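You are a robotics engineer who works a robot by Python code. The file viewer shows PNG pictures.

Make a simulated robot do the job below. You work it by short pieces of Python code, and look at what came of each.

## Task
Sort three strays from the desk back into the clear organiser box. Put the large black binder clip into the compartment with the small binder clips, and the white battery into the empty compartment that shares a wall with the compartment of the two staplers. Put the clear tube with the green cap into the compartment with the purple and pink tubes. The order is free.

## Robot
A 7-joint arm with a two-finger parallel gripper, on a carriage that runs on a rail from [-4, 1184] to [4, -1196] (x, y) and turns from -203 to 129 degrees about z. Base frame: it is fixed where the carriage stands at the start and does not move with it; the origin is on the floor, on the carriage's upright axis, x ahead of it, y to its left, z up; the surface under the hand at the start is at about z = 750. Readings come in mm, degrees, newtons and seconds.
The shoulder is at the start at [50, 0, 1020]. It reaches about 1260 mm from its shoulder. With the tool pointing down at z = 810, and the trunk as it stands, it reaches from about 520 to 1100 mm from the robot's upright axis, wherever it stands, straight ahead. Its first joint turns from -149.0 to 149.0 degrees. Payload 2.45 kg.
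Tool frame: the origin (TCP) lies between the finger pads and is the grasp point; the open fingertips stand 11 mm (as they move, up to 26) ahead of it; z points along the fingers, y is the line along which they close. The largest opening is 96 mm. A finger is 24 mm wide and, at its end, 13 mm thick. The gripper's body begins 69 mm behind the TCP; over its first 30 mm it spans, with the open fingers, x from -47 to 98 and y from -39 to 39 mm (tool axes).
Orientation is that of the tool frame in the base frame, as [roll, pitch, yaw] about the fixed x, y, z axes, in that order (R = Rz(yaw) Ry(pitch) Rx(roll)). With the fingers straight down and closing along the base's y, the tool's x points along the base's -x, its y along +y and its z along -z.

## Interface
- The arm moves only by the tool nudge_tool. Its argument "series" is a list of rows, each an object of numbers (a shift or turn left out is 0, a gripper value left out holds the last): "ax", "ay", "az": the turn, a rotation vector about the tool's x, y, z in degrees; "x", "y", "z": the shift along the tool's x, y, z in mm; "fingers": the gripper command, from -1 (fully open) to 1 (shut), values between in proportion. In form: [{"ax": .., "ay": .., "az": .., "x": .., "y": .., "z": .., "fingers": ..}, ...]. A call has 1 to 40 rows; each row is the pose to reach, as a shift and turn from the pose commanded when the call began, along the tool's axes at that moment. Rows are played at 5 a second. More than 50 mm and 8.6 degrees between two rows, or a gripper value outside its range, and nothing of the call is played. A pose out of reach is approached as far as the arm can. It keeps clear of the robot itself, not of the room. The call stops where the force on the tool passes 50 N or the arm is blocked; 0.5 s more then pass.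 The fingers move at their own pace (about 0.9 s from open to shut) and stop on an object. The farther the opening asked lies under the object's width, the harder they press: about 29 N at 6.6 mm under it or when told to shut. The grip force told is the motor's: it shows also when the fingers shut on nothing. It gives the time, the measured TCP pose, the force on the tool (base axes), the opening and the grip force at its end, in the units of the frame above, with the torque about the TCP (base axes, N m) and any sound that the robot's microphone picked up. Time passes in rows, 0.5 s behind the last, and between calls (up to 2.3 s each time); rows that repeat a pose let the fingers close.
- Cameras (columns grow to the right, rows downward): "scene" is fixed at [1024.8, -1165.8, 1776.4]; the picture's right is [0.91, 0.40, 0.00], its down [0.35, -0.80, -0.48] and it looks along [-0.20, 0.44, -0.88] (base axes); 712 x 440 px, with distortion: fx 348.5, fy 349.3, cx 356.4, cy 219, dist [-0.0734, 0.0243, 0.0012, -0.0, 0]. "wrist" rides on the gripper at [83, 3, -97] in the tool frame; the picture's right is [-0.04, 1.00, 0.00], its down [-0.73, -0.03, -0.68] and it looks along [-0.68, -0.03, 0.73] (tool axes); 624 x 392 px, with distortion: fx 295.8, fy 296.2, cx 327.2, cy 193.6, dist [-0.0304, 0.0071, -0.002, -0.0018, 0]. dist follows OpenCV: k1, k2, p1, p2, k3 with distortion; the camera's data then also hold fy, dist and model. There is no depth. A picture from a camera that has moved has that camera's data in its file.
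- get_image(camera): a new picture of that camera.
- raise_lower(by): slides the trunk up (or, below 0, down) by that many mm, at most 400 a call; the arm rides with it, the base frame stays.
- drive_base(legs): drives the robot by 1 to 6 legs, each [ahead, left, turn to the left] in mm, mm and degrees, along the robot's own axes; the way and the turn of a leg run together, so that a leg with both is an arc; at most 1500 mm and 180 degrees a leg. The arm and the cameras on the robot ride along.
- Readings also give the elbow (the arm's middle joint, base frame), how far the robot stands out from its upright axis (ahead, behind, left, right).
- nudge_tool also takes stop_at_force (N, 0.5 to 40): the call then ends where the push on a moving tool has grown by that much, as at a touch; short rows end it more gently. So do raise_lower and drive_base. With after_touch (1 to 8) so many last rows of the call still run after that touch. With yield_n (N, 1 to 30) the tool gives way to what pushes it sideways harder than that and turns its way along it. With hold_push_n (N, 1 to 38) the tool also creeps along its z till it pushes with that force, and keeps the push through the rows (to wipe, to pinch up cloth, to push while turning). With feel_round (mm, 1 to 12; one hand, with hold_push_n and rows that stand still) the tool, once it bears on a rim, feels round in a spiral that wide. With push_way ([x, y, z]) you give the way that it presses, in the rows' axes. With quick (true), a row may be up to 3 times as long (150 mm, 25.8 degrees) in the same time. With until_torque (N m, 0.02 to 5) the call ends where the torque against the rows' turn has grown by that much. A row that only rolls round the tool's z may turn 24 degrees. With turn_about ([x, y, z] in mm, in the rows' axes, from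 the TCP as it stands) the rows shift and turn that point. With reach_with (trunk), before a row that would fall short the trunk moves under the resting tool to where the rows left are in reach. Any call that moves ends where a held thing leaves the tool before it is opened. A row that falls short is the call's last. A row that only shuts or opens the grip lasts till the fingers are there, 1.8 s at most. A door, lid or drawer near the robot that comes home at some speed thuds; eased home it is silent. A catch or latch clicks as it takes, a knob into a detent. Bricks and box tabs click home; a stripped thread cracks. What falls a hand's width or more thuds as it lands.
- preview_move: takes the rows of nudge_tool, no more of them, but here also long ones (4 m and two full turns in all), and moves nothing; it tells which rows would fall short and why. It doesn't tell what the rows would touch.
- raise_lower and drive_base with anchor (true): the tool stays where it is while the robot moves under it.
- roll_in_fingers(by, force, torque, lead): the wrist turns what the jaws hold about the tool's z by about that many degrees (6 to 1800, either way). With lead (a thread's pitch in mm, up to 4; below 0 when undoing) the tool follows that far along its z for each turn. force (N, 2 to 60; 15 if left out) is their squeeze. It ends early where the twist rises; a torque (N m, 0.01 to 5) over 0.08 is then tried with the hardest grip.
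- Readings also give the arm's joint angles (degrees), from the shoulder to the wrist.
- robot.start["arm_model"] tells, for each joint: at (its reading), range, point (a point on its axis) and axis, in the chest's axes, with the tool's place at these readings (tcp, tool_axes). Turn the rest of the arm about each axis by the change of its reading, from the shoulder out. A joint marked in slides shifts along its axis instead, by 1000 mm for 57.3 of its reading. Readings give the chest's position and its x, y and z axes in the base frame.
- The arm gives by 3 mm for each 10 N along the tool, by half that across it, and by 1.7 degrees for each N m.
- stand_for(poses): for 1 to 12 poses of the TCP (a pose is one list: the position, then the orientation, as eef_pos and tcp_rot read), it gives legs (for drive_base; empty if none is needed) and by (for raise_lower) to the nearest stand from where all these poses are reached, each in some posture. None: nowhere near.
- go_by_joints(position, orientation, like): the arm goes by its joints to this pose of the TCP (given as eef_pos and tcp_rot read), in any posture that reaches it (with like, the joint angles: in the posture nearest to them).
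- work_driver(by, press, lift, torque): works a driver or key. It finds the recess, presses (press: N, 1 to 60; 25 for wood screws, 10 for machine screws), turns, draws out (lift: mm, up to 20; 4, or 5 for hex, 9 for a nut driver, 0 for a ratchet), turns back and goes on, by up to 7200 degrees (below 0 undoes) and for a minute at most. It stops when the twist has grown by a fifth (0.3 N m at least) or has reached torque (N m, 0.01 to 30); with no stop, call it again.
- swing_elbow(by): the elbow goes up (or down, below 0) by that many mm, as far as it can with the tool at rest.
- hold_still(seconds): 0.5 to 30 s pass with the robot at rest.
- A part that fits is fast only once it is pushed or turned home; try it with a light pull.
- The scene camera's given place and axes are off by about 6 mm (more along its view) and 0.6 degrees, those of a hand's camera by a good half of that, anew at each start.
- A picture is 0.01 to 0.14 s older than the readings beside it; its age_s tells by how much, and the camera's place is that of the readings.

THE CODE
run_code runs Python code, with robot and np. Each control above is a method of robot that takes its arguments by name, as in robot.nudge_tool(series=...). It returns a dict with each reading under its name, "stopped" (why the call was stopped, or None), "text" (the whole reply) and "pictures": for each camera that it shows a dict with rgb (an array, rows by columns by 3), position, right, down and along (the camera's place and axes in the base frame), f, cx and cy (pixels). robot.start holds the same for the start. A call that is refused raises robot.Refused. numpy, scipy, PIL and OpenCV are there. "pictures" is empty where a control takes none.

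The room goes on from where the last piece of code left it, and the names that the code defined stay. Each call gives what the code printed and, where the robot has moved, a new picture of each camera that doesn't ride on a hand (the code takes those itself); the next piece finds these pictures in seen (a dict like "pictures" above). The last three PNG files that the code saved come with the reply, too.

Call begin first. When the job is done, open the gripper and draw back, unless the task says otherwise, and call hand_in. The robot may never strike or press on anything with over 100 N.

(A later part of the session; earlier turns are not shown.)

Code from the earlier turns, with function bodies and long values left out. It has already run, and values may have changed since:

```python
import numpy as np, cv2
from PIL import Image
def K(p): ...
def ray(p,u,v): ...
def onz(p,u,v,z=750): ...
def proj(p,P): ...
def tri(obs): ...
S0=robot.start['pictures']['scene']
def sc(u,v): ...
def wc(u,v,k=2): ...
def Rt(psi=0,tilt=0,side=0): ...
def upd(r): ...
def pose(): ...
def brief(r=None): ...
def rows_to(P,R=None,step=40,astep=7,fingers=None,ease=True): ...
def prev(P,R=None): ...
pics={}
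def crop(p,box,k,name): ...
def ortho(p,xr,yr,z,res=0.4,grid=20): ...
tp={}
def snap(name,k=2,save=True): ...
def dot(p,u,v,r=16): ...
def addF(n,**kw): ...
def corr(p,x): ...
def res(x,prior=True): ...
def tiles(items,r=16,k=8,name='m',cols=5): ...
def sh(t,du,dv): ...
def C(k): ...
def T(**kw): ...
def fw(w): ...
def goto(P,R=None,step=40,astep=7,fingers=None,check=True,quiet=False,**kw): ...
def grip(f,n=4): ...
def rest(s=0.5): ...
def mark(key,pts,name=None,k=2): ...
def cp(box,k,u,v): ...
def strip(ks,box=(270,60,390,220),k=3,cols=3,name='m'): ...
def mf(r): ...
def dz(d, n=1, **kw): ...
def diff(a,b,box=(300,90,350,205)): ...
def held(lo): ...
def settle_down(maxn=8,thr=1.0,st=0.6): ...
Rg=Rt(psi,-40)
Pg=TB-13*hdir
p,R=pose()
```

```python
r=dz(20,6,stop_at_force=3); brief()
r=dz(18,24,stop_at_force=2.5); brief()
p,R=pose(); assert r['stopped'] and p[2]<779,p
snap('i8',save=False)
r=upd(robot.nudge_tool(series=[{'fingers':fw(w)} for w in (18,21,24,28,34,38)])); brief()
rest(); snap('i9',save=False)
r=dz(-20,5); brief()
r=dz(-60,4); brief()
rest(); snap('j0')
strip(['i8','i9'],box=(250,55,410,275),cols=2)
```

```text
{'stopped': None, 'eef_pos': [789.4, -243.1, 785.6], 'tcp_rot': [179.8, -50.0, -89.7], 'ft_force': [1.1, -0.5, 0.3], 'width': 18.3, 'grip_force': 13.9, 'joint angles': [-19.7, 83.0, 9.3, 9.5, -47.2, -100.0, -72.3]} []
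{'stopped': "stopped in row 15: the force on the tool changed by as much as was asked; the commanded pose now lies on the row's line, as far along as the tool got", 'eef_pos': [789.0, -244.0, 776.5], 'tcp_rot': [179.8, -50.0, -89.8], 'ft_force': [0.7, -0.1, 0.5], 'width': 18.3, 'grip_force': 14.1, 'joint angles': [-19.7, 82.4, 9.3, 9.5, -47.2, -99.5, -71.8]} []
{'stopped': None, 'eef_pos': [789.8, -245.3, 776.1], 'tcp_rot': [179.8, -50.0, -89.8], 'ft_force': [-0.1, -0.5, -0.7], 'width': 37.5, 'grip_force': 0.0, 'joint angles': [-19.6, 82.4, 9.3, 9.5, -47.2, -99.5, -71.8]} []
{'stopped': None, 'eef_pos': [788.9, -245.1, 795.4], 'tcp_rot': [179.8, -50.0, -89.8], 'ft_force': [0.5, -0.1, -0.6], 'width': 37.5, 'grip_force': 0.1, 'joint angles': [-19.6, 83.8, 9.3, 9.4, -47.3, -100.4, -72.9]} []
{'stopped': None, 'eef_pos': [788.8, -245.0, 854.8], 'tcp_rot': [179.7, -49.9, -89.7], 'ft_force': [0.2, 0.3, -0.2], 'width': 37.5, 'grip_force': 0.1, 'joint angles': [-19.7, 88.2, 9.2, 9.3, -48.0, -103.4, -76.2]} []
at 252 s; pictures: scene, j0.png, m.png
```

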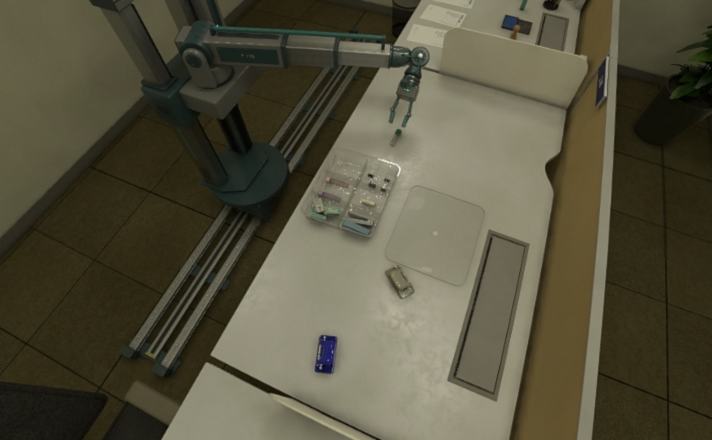

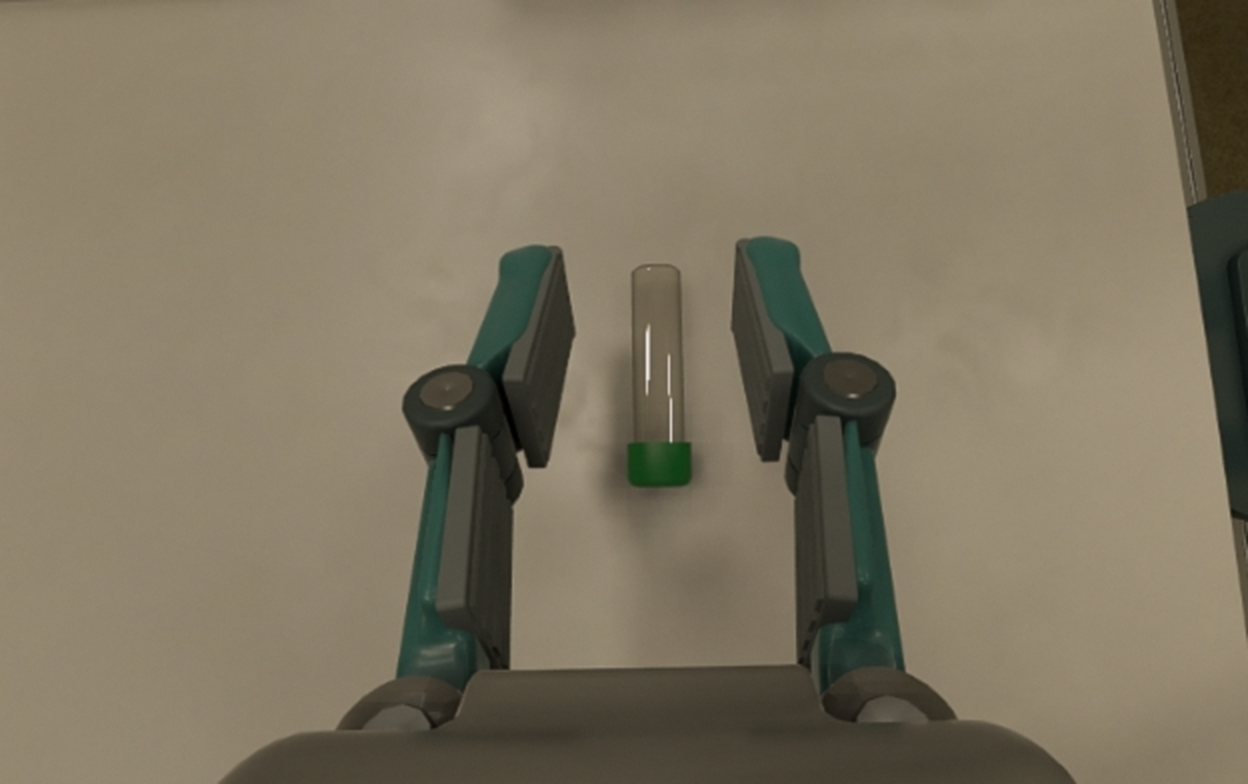

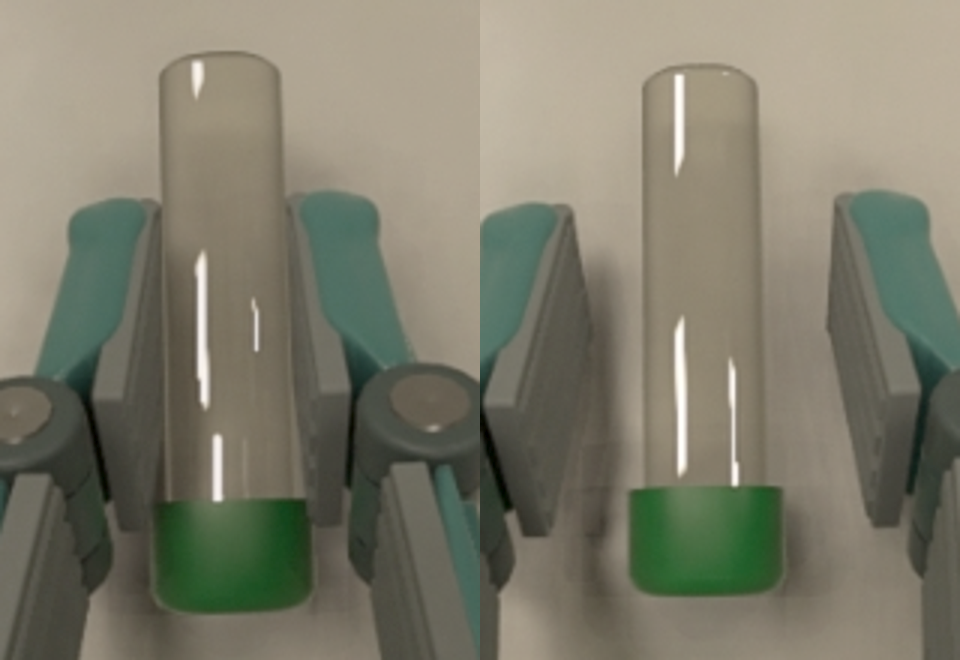

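```python
a=onz(C('j0'),*wc(656,265),759.5); b=onz(C('j0'),*wc(660,486),761); print(a,b,np.linalg.norm(a-b),np.degrees(np.arctan2(*(b-a)[[1,0]])))
TA,TBc=a,b
# finger outer width from picture i7 (opening 18.3), points on the camera-side face x=+12
def intool(key,u,v,x=12):
    p,R=tp[key]; o,d=ray(C(key),u,v); o=R.T@(o-p); d=R.T@d; return o+d*(x-o[0])/d[0]
for uv in[(546,270),(752,262),(537,310),(762,305),(525,355),(775,350),(465,400),(832,390),(606,246),(693,241)]: print(uv,intool('i7',*wc(*uv)))
goto([760,-400,900],Rt(90,30),fingers=-1)
goto([680,-567,880],Rt(90,42))
rest(); snap('j1',save=False)
goto([655,-567,870],Rt(2,12))
rest(); snap('j2',save=False)
Image.fromarray(np.hstack([ortho(C(k),(610,760),(-635,-510),762,0.2,10) for k in('j1','j2')])).save('o1.png')
```

```text
[ 792.1 -294.9  759.5] [ 793.4 -213.   761. ] 81.93004547344937 89.08617341418841
(546, 270) [ 12.  -23.7  16.5]
(752, 262) [12.  19.9 16.3]
(537, 310) [ 12.  -23.5   2. ]
(762, 305) [12.  19.8  0.7]
(525, 355) [ 12.  -23.8 -11.5]
(775, 350) [ 12.   20.3 -12.8]
(465, 400) [ 12.  -32.  -22.6]
(832, 390) [ 12.   27.8 -23.3]
(606, 246) [ 12.  -11.4  25.5]
(693, 241) [12.   8.  26.1]
{'stopped': None, 'eef_pos': [760.2, -399.6, 901.7], 'tcp_rot': [-179.7, -30.0, -90.3], 'ft_force': [0.2, 0.9, -0.2], 'width': 95.8, 'grip_force': 0.1, 'joint angles': [-4.0, 95.5, 7.2, 7.3, -30.2, -96.3, -89.6]} []
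{'stopped': None, 'eef_pos': [680.8, -568.3, 879.3], 'tcp_rot': [179.9, -42.0, -89.9], 'ft_force': [-0.4, -0.4, 0.1], 'width': 95.8, 'grip_force': 0.1, 'joint angles': [7.5, 91.9, 5.0, 5.1, -41.6, -86.1, -97.4]} []
{'stopped': None, 'eef_pos': [655.2, -565.7, 869.1], 'tcp_rot': [179.8, -12.0, -177.7], 'ft_force': [-0.6, -0.6, -0.1], 'width': 95.8, 'grip_force': 0.0, 'joint angles': [19.0, 95.2, 6.6, 6.7, -4.4, -106.4, -22.6]} []
at 260 s; pictures: scene, o1.png
```

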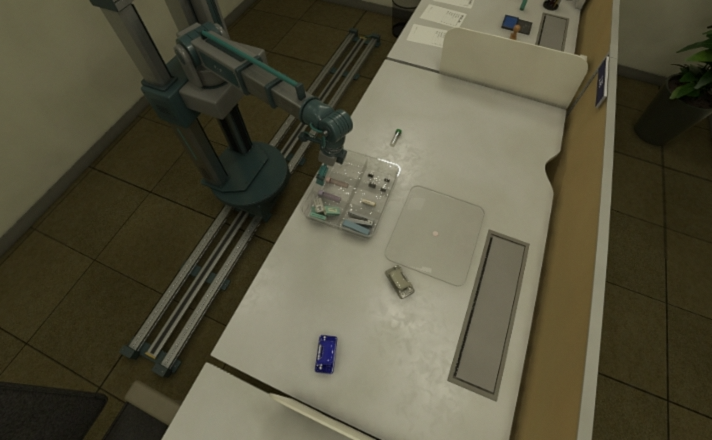

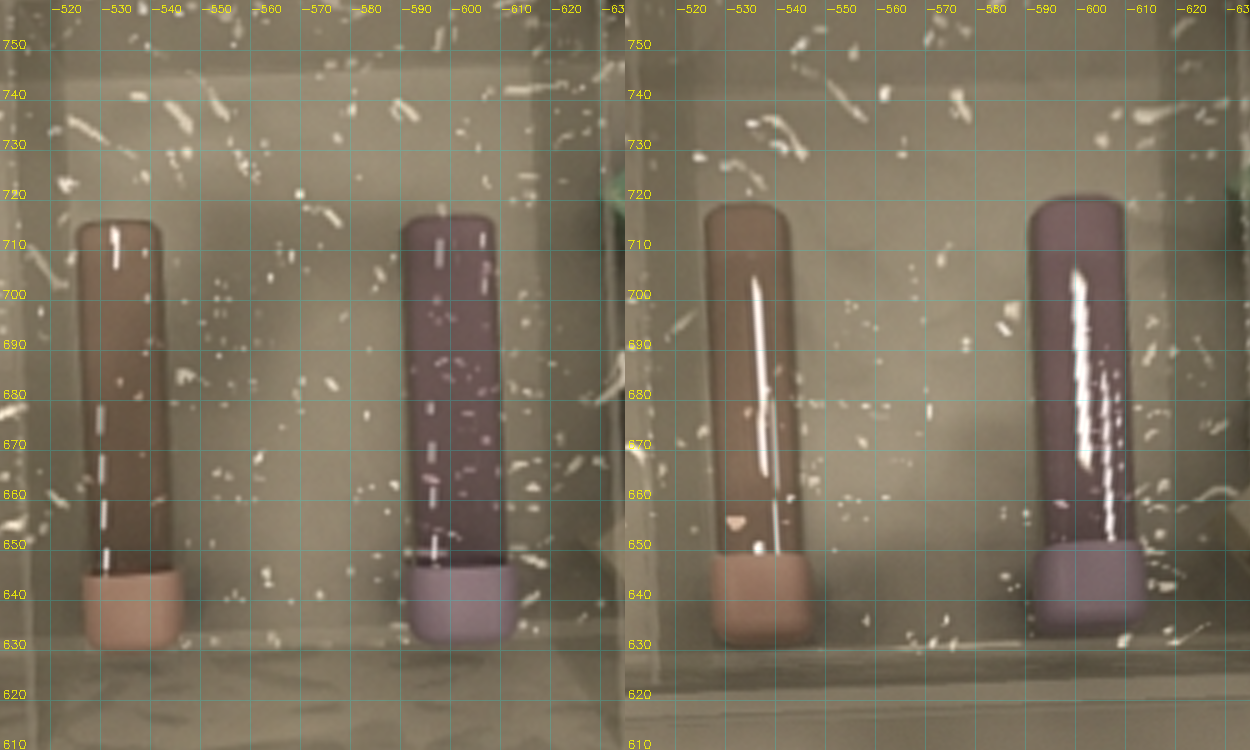

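```python
TC=(TA+TBc)/2
goto([740,-380,900],Rt(-40,0),fingers=fw(40))
goto([TC[0],TC[1],850],Rt(-91,0))
goto([TC[0],TC[1],803],Rt(-91,0),step=12)
rest(); snap('j3')
p,R=pose(); mark('j3',[p+R@np.array([a,-1.8,p[2]-760]) for a in(-40,0,40)])
```

```text
{'stopped': None, 'eef_pos': [741.8, -378.7, 901.4], 'tcp_rot': [-179.9, 0.0, 140.1], 'ft_force': [0.1, 0.0, 0.1], 'width': 40.1, 'grip_force': 0.1, 'joint angles': [3.2, 98.1, 6.8, 6.9, -0.1, -98.1, 36.1]} []
{'stopped': None, 'eef_pos': [792.4, -255.9, 849.0], 'tcp_rot': [-179.9, -0.1, 88.8], 'ft_force': [-0.1, 0.2, 0.3], 'width': 40.1, 'grip_force': 0.0, 'joint angles': [-6.6, 93.5, 8.2, 8.3, 0.1, -93.8, 97.4]} []
{'stopped': None, 'eef_pos': [792.4, -253.2, 804.8], 'tcp_rot': [179.6, 0.1, 88.8], 'ft_force': [0.6, -0.4, 0.0], 'width': 40.1, 'grip_force': 0.1, 'joint angles': [-6.8, 90.1, 8.1, 8.2, -0.2, -89.9, 97.5]} []
at 267 s; pictures: scene, j3.png
```

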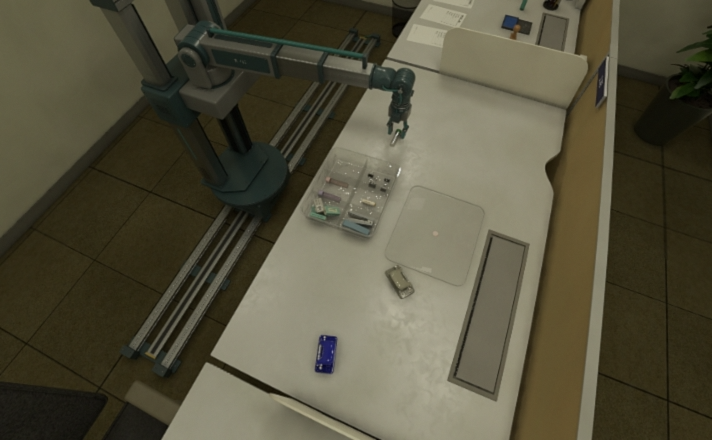

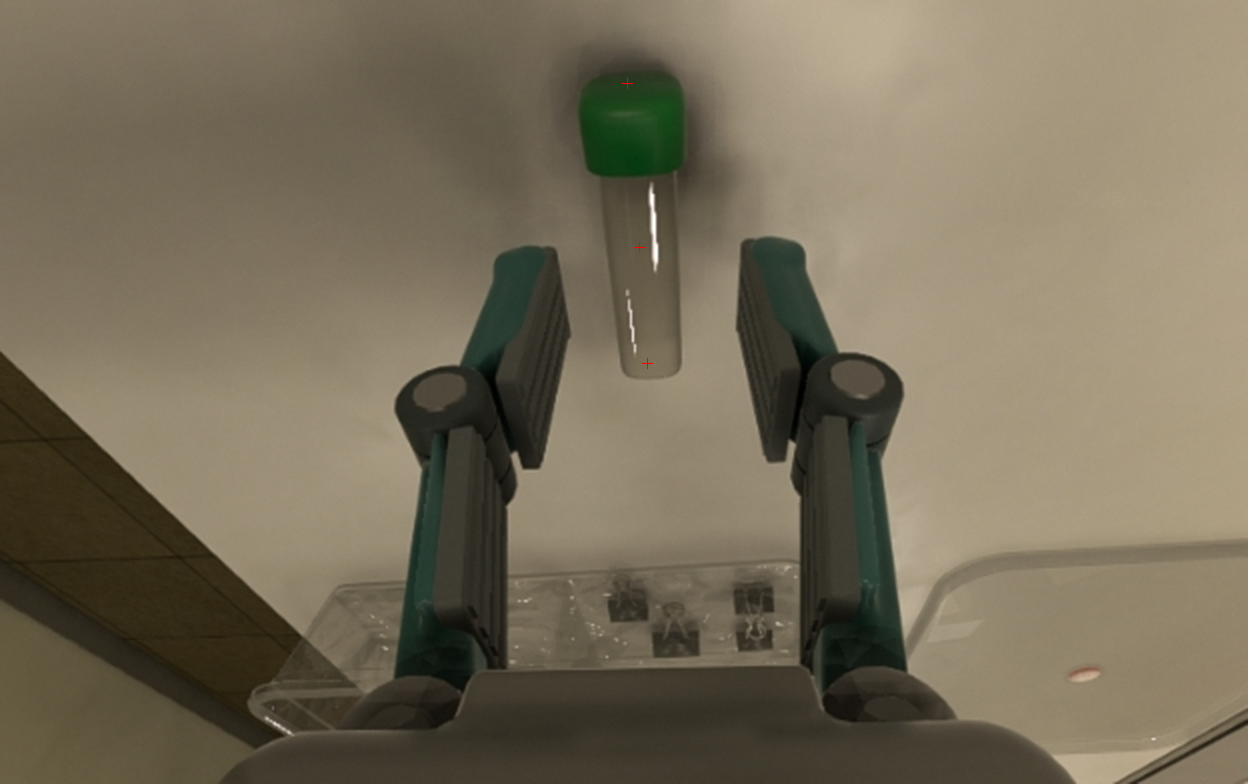

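```python
r=upd(robot.nudge_tool(series=[{'y':0.25*t,'z':5*t,'fingers':fw(30)} for t in (1,2,3,4)])); brief()
r=dz(13,17,stop_at_force=2.5); brief()
assert pose()[0][2]<778.5
r=dz(-0.6)
r=upd(robot.nudge_tool(series=[{'fingers':fw(w)} for w in (26,23,20,18,16,15,15,15)])); brief()
snap('k0',save=False); zg=pose()[0][2]
r=dz(-7,7); brief(); snap('k1',save=False)
rows=[]
for i in range(3): rows+=[{'z':-8},{'z':0},{'y':10,'z':-2},{'y':0},{'x':-10,'z':-2},{'x':0}]
r=upd(robot.nudge_tool(series=rows)); brief(); snap('k2',save=False); held(17)
strip(['k0','k1','k2'],box=(255,30,395,240))
```

```text
{'stopped': None, 'eef_pos': [793.5, -253.8, 784.2], 'tcp_rot': [179.6, 0.1, 88.8], 'ft_force': [1.5, -0.1, 0.4], 'width': 30.1, 'grip_force': 0.0, 'joint angles': [-6.8, 88.5, 8.1, 8.2, -0.2, -88.2, 97.5]} []
{'stopped': "stopped in row 12: the force on the tool changed by as much as was asked; the commanded pose now lies on the row's line, as far along as the tool got", 'eef_pos': [792.6, -254.0, 776.6], 'tcp_rot': [179.6, 0.1, 88.8], 'ft_force': [0.1, 0.1, 0.7], 'width': 30.1, 'grip_force': 0.1, 'joint angles': [-6.8, 87.9, 8.1, 8.3, -0.1, -87.7, 97.5]} []
{'stopped': None, 'eef_pos': [792.6, -254.1, 776.9], 'tcp_rot': [179.7, 0.1, 89.3], 'ft_force': [0.7, -0.8, 0.3], 'width': 18.3, 'grip_force': 10.9, 'joint angles': [-6.8, 87.9, 8.1, 8.2, -0.2, -87.6, 97.0]} []
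{'stopped': None, 'eef_pos': [793.4, -253.1, 783.5], 'tcp_rot': [179.7, 0.1, 89.2], 'ft_force': [-0.3, -1.0, 0.3], 'width': 18.3, 'grip_force': 11.0, 'joint angles': [-6.8, 88.5, 8.1, 8.2, -0.2, -88.2, 97.0]} []
{'stopped': None, 'eef_pos': [793.5, -253.5, 783.4], 'tcp_rot': [179.7, 0.2, 89.2], 'ft_force': [-0.2, 0.0, -0.7], 'width': 18.3, 'grip_force': 10.8, 'joint angles': [-6.8, 88.5, 8.1, 8.2, -0.2, -88.2, 97.0]} []
at 279 s; pictures: scene, m.png
```

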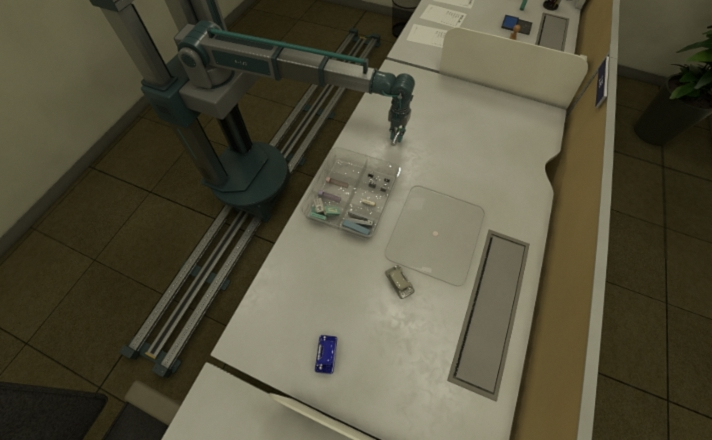

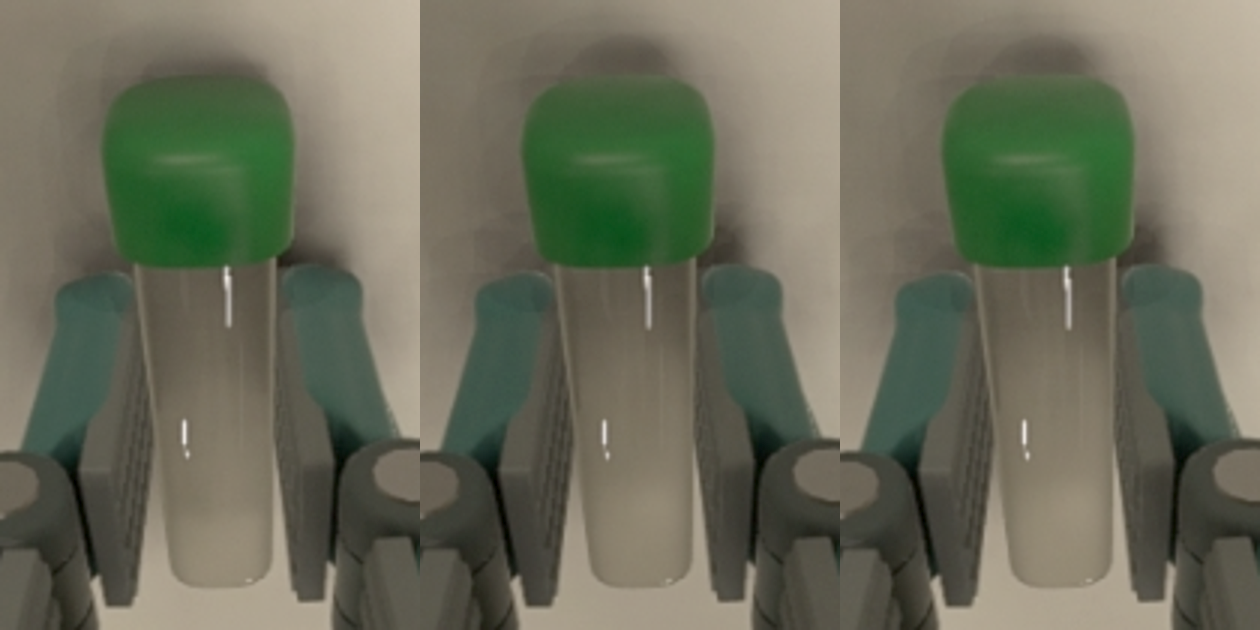

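```python
p,R=pose()
goto(p+[0,0,30],R,step=5); held(17)
goto([760,-300,875],Rt(-50,0),step=10,astep=3); held(17)
goto([686,-566,875],Rt(2,0),step=14,astep=3); held(17)
goto([686,-566,808],Rt(2,0),step=5,stop_at_force=3); held(17)
rest(); snap('k3'); brief()
def gapview(key,name='o1'):
    p,R=tp[key]
    xr=(620,750);yr=(-625,-510);res_=0.15
    im=ortho(C(key),xr,yr,762,res_,10)
    for s in(-1,1):
        pts=[p+R@np.array([a,-1.8+s*21.8,0]) for a in(-12,12,60)]
        pts=[(int((yr[1]-q[1])/res_),int((xr[1]-q[0])/res_)) for q in pts]
        cv2.line(im,pts[0],pts[1],(255,0,0),2); cv2.line(im,pts[1],pts[2],(255,0,0),1)
    Image.fromarray(im).save(name+'.png')
gapview('k3')
```

```text
{'stopped': None, 'eef_pos': [794.4, -253.6, 813.1], 'tcp_rot': [179.7, 0.1, 89.2], 'ft_force': [-0.5, 0.2, 0.0], 'width': 18.3, 'grip_force': 11.2, 'joint angles': [-6.8, 90.8, 8.1, 8.2, -0.2, -90.5, 97.0]} []
{'stopped': None, 'eef_pos': [760.3, -299.9, 875.8], 'tcp_rot': [-179.6, -0.3, 129.8], 'ft_force': [0.5, 0.3, -0.4], 'width': 18.3, 'grip_force': 11.2, 'joint angles': [-3.4, 95.8, 7.3, 7.4, -0.1, -96.3, 53.0]} []
{'stopped': None, 'eef_pos': [685.3, -566.0, 875.5], 'tcp_rot': [180.0, 0.3, -178.1], 'ft_force': [-0.3, -0.4, 0.1], 'width': 18.3, 'grip_force': 11.7, 'joint angles': [19.5, 96.0, 6.2, 6.3, 0.1, -95.7, -21.9]} []
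{'stopped': None, 'eef_pos': [684.4, -567.2, 807.3], 'tcp_rot': [180.0, 0.3, -178.1], 'ft_force': [0.0, -0.3, -0.2], 'width': 18.3, 'grip_force': 10.9, 'joint angles': [19.6, 90.3, 6.1, 6.2, 0.1, -90.0, -22.0]} []
{'stopped': None, 'eef_pos': [684.6, -566.9, 807.4], 'tcp_rot': [180.0, 0.3, -178.1], 'ft_force': [0.4, -0.2, -0.5], 'width': 18.3, 'grip_force': 10.7, 'joint angles': [19.6, 90.3, 6.1, 6.2, 0.1, -90.0, -22.0]} []
at 294 s; pictures: scene, k3.png, o1.png
```

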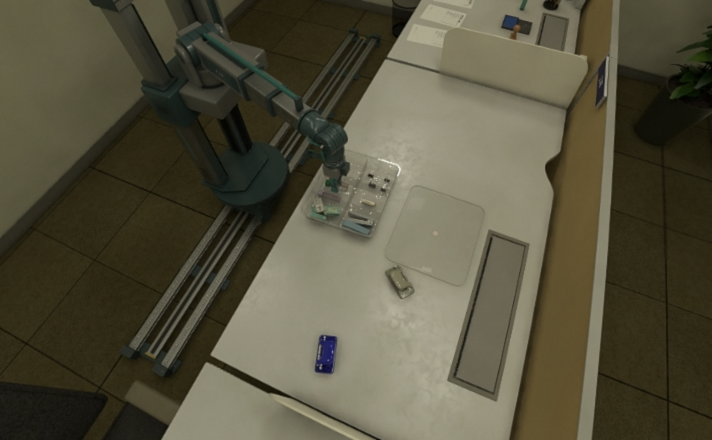

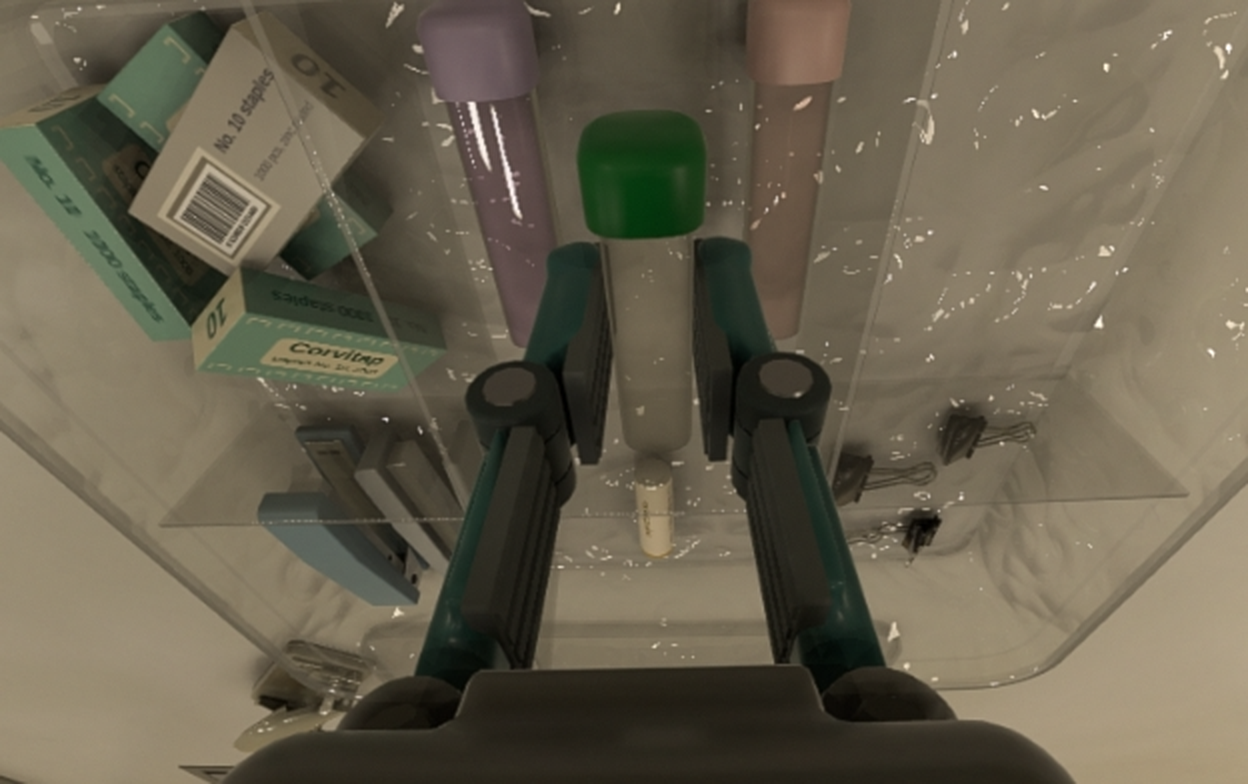

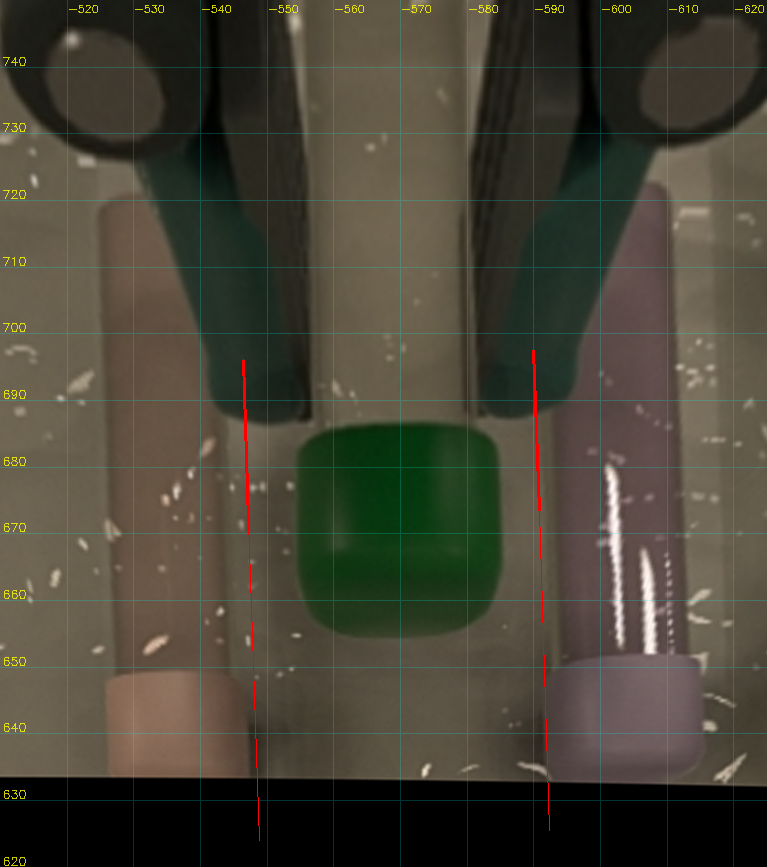

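```python
r=dz(17,10,stop_at_force=2.5); brief()
rest(); snap('k4',save=False); gapview('k4')
if r['stopped'] is None:
    r=dz(16,22,stop_at_force=2.5); brief()
rest(); snap('k5')
```

```text
{'stopped': None, 'eef_pos': [684.7, -567.2, 790.7], 'tcp_rot': [180.0, 0.3, -178.1], 'ft_force': [-0.8, 0.8, -0.4], 'width': 18.3, 'grip_force': 10.8, 'joint angles': [19.6, 88.9, 6.1, 6.2, 0.1, -88.6, -22.0]} []
{'stopped': "stopped in row 20: the force on the tool changed by as much as was asked; the commanded pose now lies on the row's line, as far along as the tool got", 'eef_pos': [684.0, -566.7, 780.2], 'tcp_rot': [180.0, 0.3, -178.1], 'ft_force': [-0.8, 0.7, 0.6], 'width': 18.3, 'grip_force': 10.9, 'joint angles': [19.6, 88.0, 6.1, 6.2, 0.1, -87.7, -22.0]} []
at 302 s; pictures: scene, o1.png, k5.png
```

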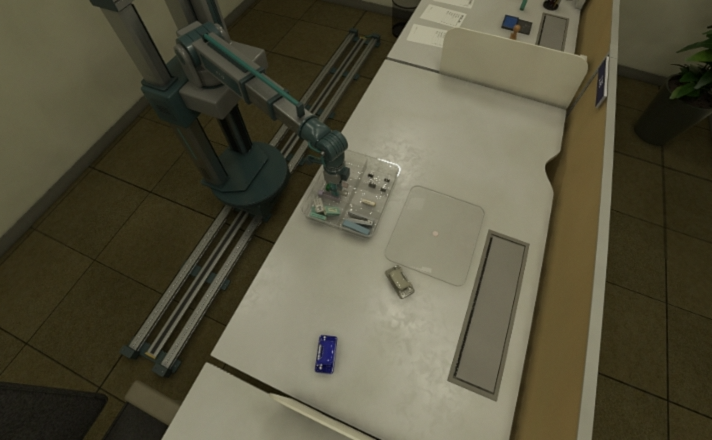

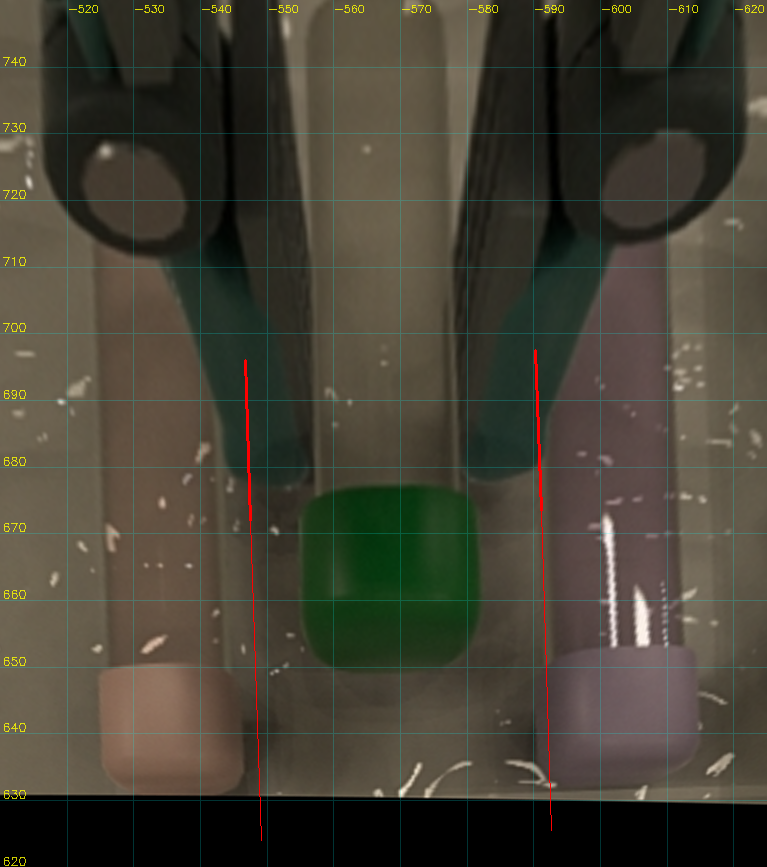

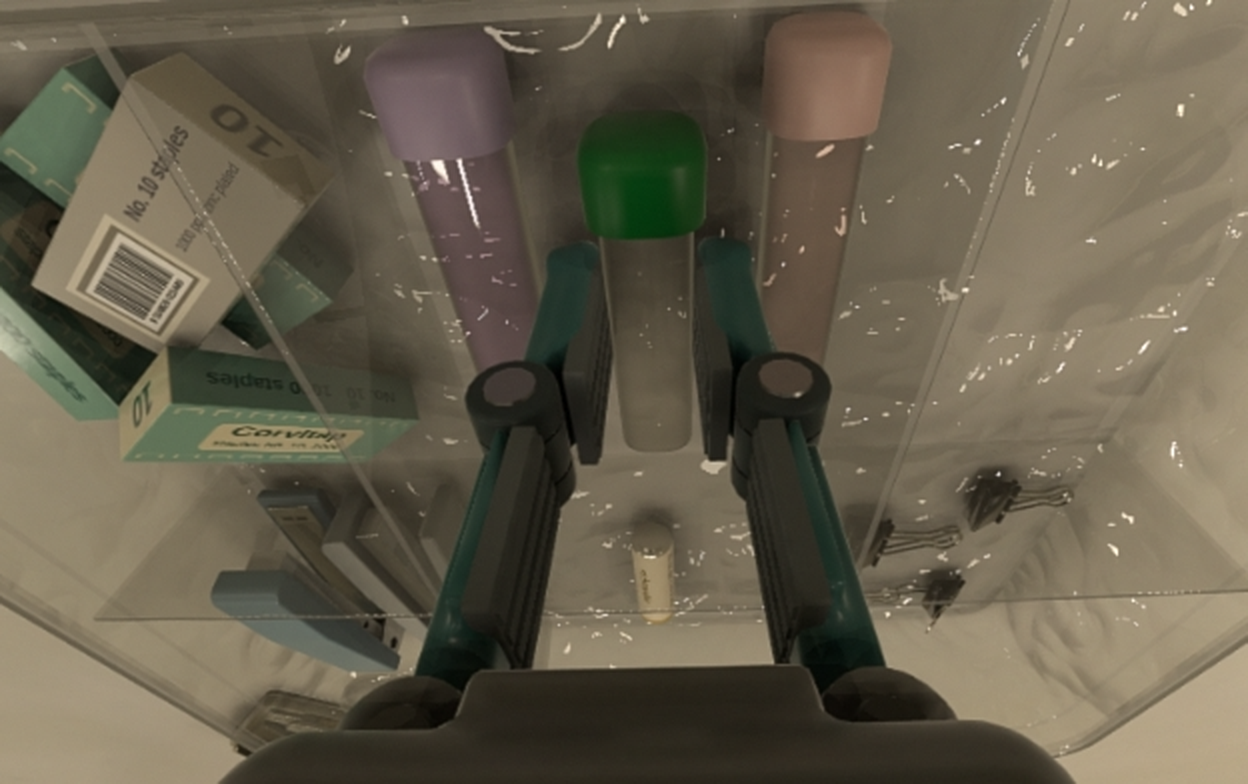

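```python
r=upd(robot.nudge_tool(series=[{'y':0.6,'fingers':fw(22)}]*4)); brief()
r=dz(-24,12); brief()
snap('k6',save=False)
r=dz(-75,6); brief()
goto([745,-570,950],Rt(90,40),fingers=-1)
rest(); snap('l0')
goto([600,-570,960],Rt(0,0))
rest(); snap('l1')
```

```text
{'stopped': None, 'eef_pos': [684.1, -565.9, 779.5], 'tcp_rot': [-179.8, 0.0, -178.1], 'ft_force': [0.6, 0.3, 2.2], 'width': 21.6, 'grip_force': 0.0, 'joint angles': [19.4, 87.9, 6.1, 6.2, -0.2, -88.0, -21.8]} []
{'stopped': None, 'eef_pos': [684.8, -566.1, 802.6], 'tcp_rot': [-179.8, -0.1, -178.1], 'ft_force': [0.5, -0.7, 0.0], 'width': 21.6, 'grip_force': 0.0, 'joint angles': [19.4, 89.9, 6.1, 6.2, -0.3, -90.0, -21.8]} []
{'stopped': None, 'eef_pos': [685.1, -565.8, 876.3], 'tcp_rot': [-179.8, -0.1, -178.1], 'ft_force': [0.1, 0.0, 0.8], 'width': 21.6, 'grip_force': 0.1, 'joint angles': [19.5, 96.2, 6.2, 6.3, -0.3, -96.3, -21.9]} []
{'stopped': None, 'eef_pos': [744.4, -571.3, 951.6], 'tcp_rot': [-180.0, -39.8, -89.6], 'ft_force': [-0.4, -0.9, 0.5], 'width': 96.0, 'grip_force': 0.2, 'joint angles': [7.5, 98.0, 7.0, 7.1, -39.3, -90.9, -101.5]} []
{'stopped': None, 'eef_pos': [599.7, -568.6, 959.7], 'tcp_rot': [-180.0, 0.2, -179.9], 'ft_force': [-0.1, 0.3, 0.2], 'width': 96.0, 'grip_force': 0.1, 'joint angles': [22.6, 104.7, 4.4, 4.5, 0.1, -104.5, -23.2]} []
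at 316 s; pictures: scene, l0.png, l1.png
```

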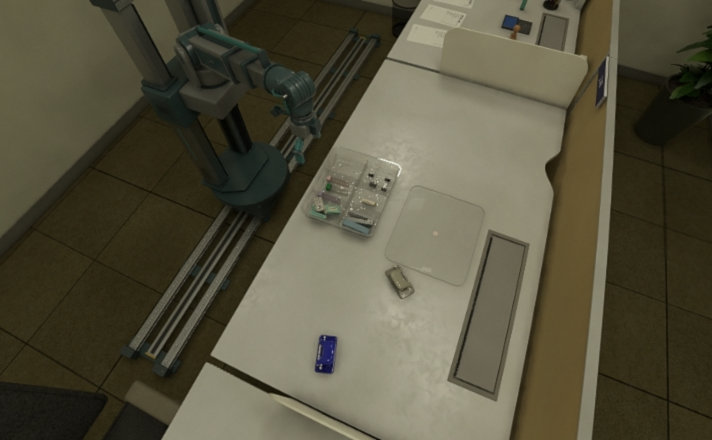

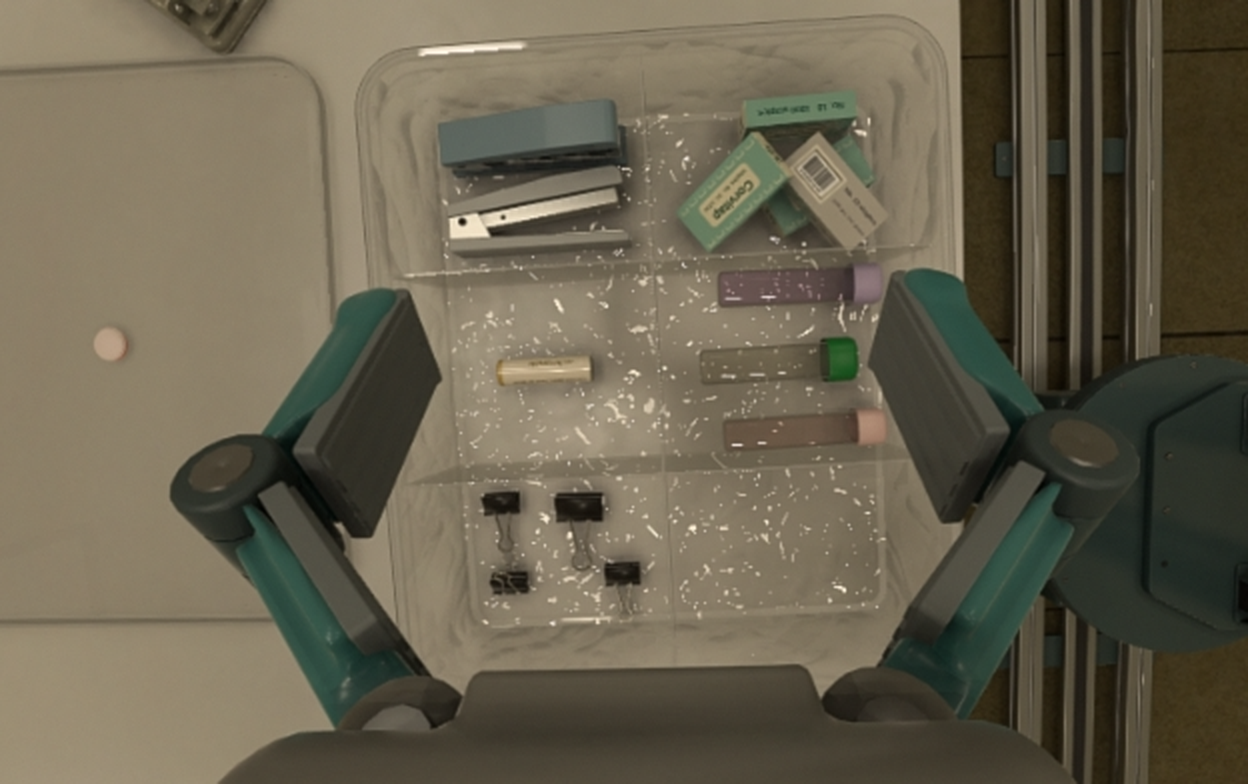

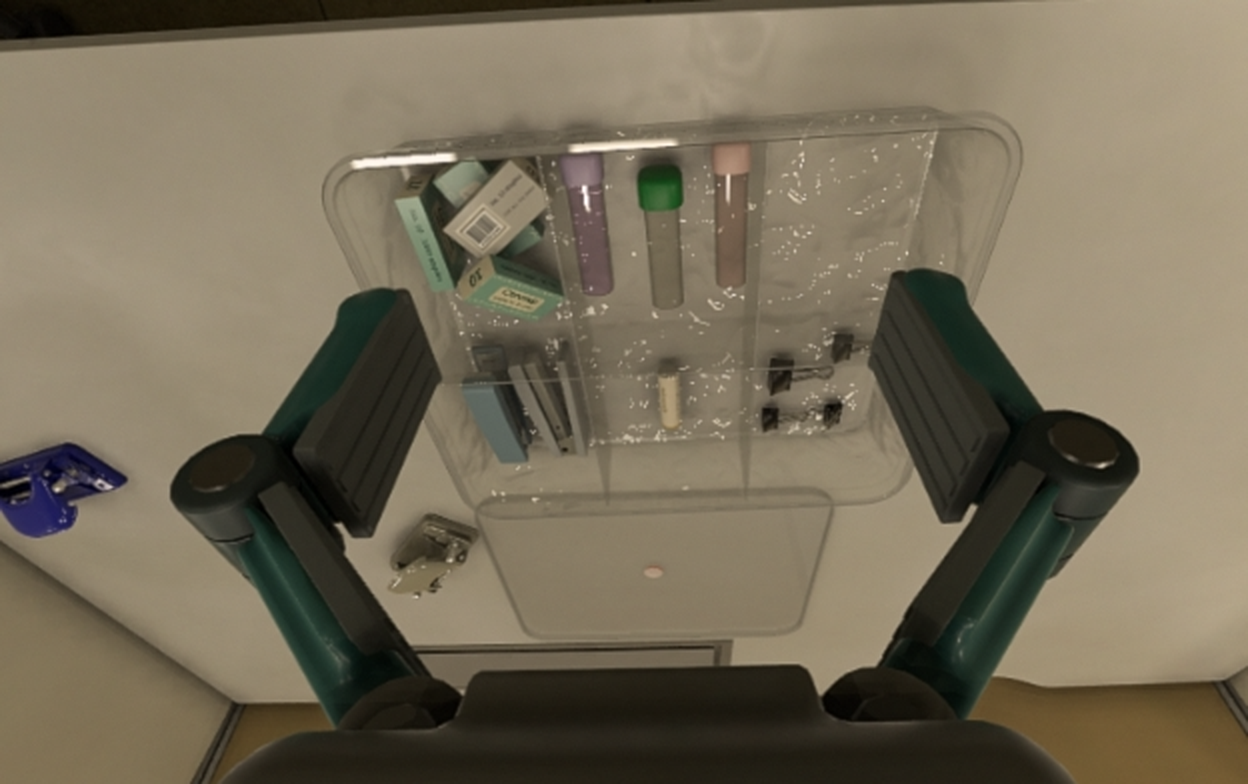

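```python
print('purple end now',onz(C('l0'),*wc(719,290),760),'before',onz(C('b1'),*wc(633,300),760))
print('pink end now',onz(C('l0'),*wc(724,436),760),'before',onz(C('b1'),*wc(640,429),760))
rest(3); snap('l2',save=False)
d=np.abs(cv2.GaussianBlur(pics['l1']['rgb'].astype('f4'),(0,0),1.5)-cv2.GaussianBlur(pics['l2']['rgb'].astype('f4'),(0,0),1.5)).max(2); print('max change',d[50:260,160:510].max())
goto([640,-400,1040],Rt(0,0),fingers=-1)
rest(1)
s=robot.get_image(camera='scene')['pictures']['scene']['rgb']
Image.fromarray(np.hstack([np.array(Image.fromarray(i[90:420,270:540]).resize((675,825),Image.LANCZOS)) for i in (S0['rgb'],s)])).save('s.png')
```

```text
purple end now [ 715.2 -605.   760. ] before [ 713.7 -597.7  760. ]
pink end now [ 714.6 -527.7  760. ] before [ 712.9 -531.7  760. ]
max change 14.441132
{'stopped': None, 'eef_pos': [640.4, -400.5, 1039.0], 'tcp_rot': [179.8, 0.1, 179.6], 'ft_force': [-0.9, 0.8, -0.8], 'width': 96.0, 'grip_force': 0.0, 'joint angles': [5.9, 111.7, 5.1, 5.1, 0.2, -111.7, -6.0]} []
at 322 s; pictures: scene, s.png
```

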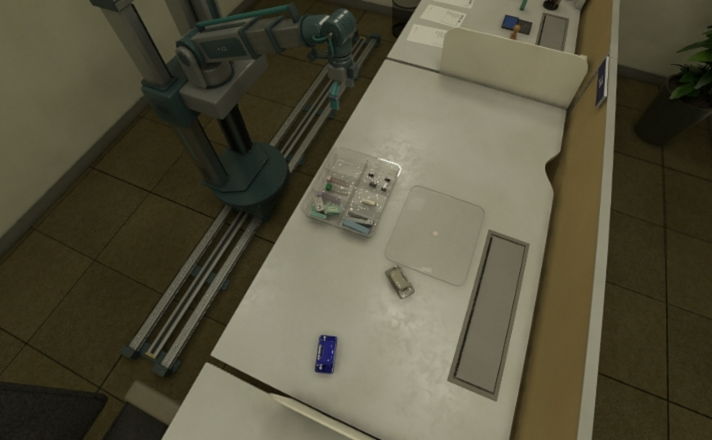

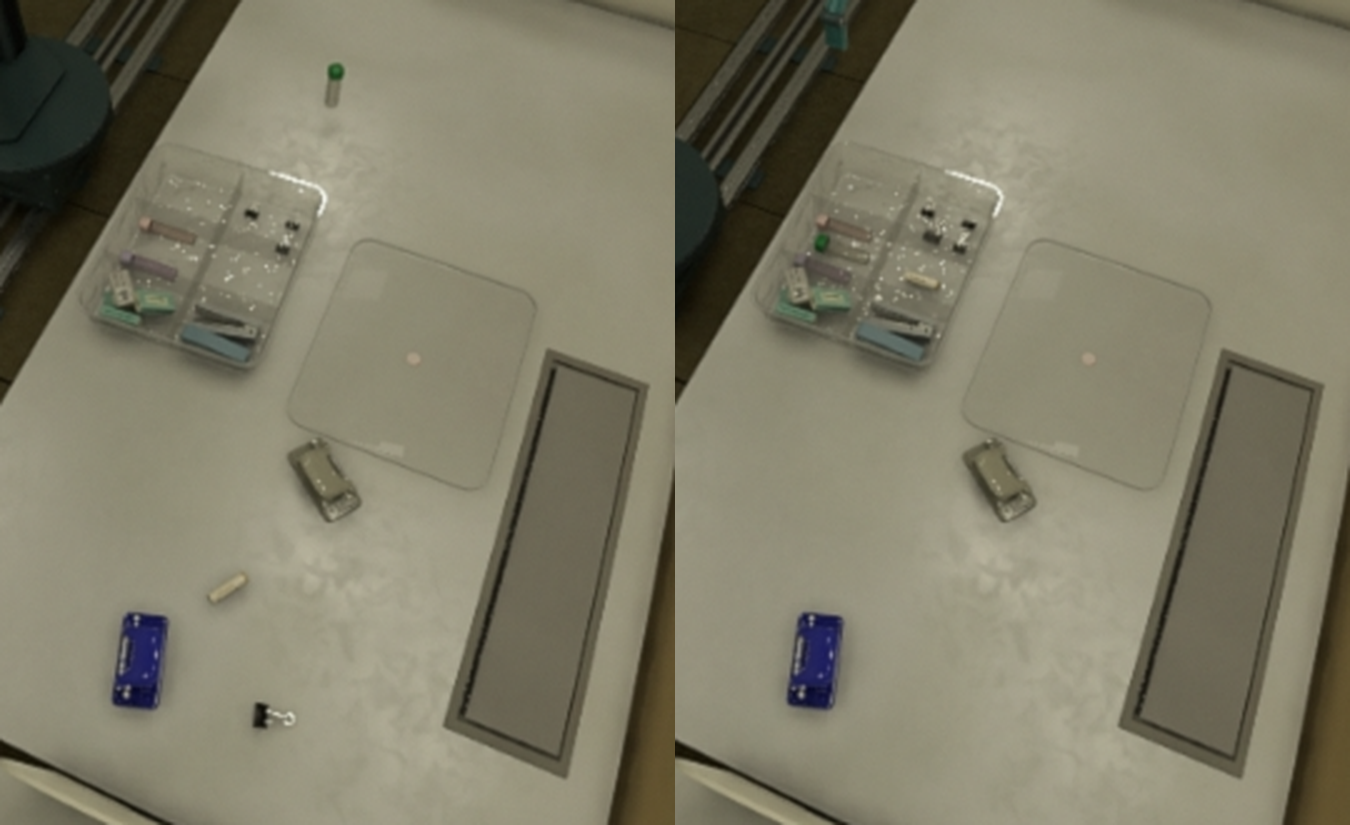

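```python
goto([600,-566,900],Rt(2,0))
goto([590,-566,865],Rt(2,-8),step=12,stop_at_force=4)
rest(); snap('l3',save=False)
crop(pics['l3'],(230,90,430,260),6,'m')
ims=[np.array(Image.fromarray(pics[k]['rgb'][0:200,150:480]).resize((660,400),Image.BICUBIC)) for k in('k3','k6')]
Image.fromarray(np.hstack(ims)).save('o1.png')
goto([600,-566,930],Rt(0,0))
goto([640,-400,1040],Rt(0,0))
```

```text
{'stopped': None, 'eef_pos': [601.2, -565.6, 901.8], 'tcp_rot': [-180.0, -0.1, -177.9], 'ft_force': [-0.9, -1.1, 0.0], 'width': 96.0, 'grip_force': 0.1, 'joint angles': [22.3, 99.3, 4.1, 4.2, -0.1, -99.4, -24.9]} []
{'stopped': None, 'eef_pos': [589.6, -566.7, 864.7], 'tcp_rot': [-179.9, 7.8, -178.0], 'ft_force': [0.6, 0.9, -0.2], 'width': 96.0, 'grip_force': 0.0, 'joint angles': [24.1, 96.1, 2.9, 3.0, 3.4, -88.9, -26.6]} []
{'stopped': None, 'eef_pos': [601.1, -566.8, 929.7], 'tcp_rot': [179.8, 0.1, -179.9], 'ft_force': [0.3, -0.6, -0.2], 'width': 96.0, 'grip_force': 0.2, 'joint angles': [22.4, 102.0, 4.2, 4.3, 0.1, -101.9, -22.9]} []
{'stopped': None, 'eef_pos': [638.9, -400.3, 1038.9], 'tcp_rot': [-179.8, -0.3, -180.0], 'ft_force': [0.6, -1.2, -0.7], 'width': 96.0, 'grip_force': 0.1, 'joint angles': [5.6, 111.7, 5.1, 5.1, -0.4, -111.9, -6.3]} []
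at 330 s; pictures: scene, m.png, o1.png
```

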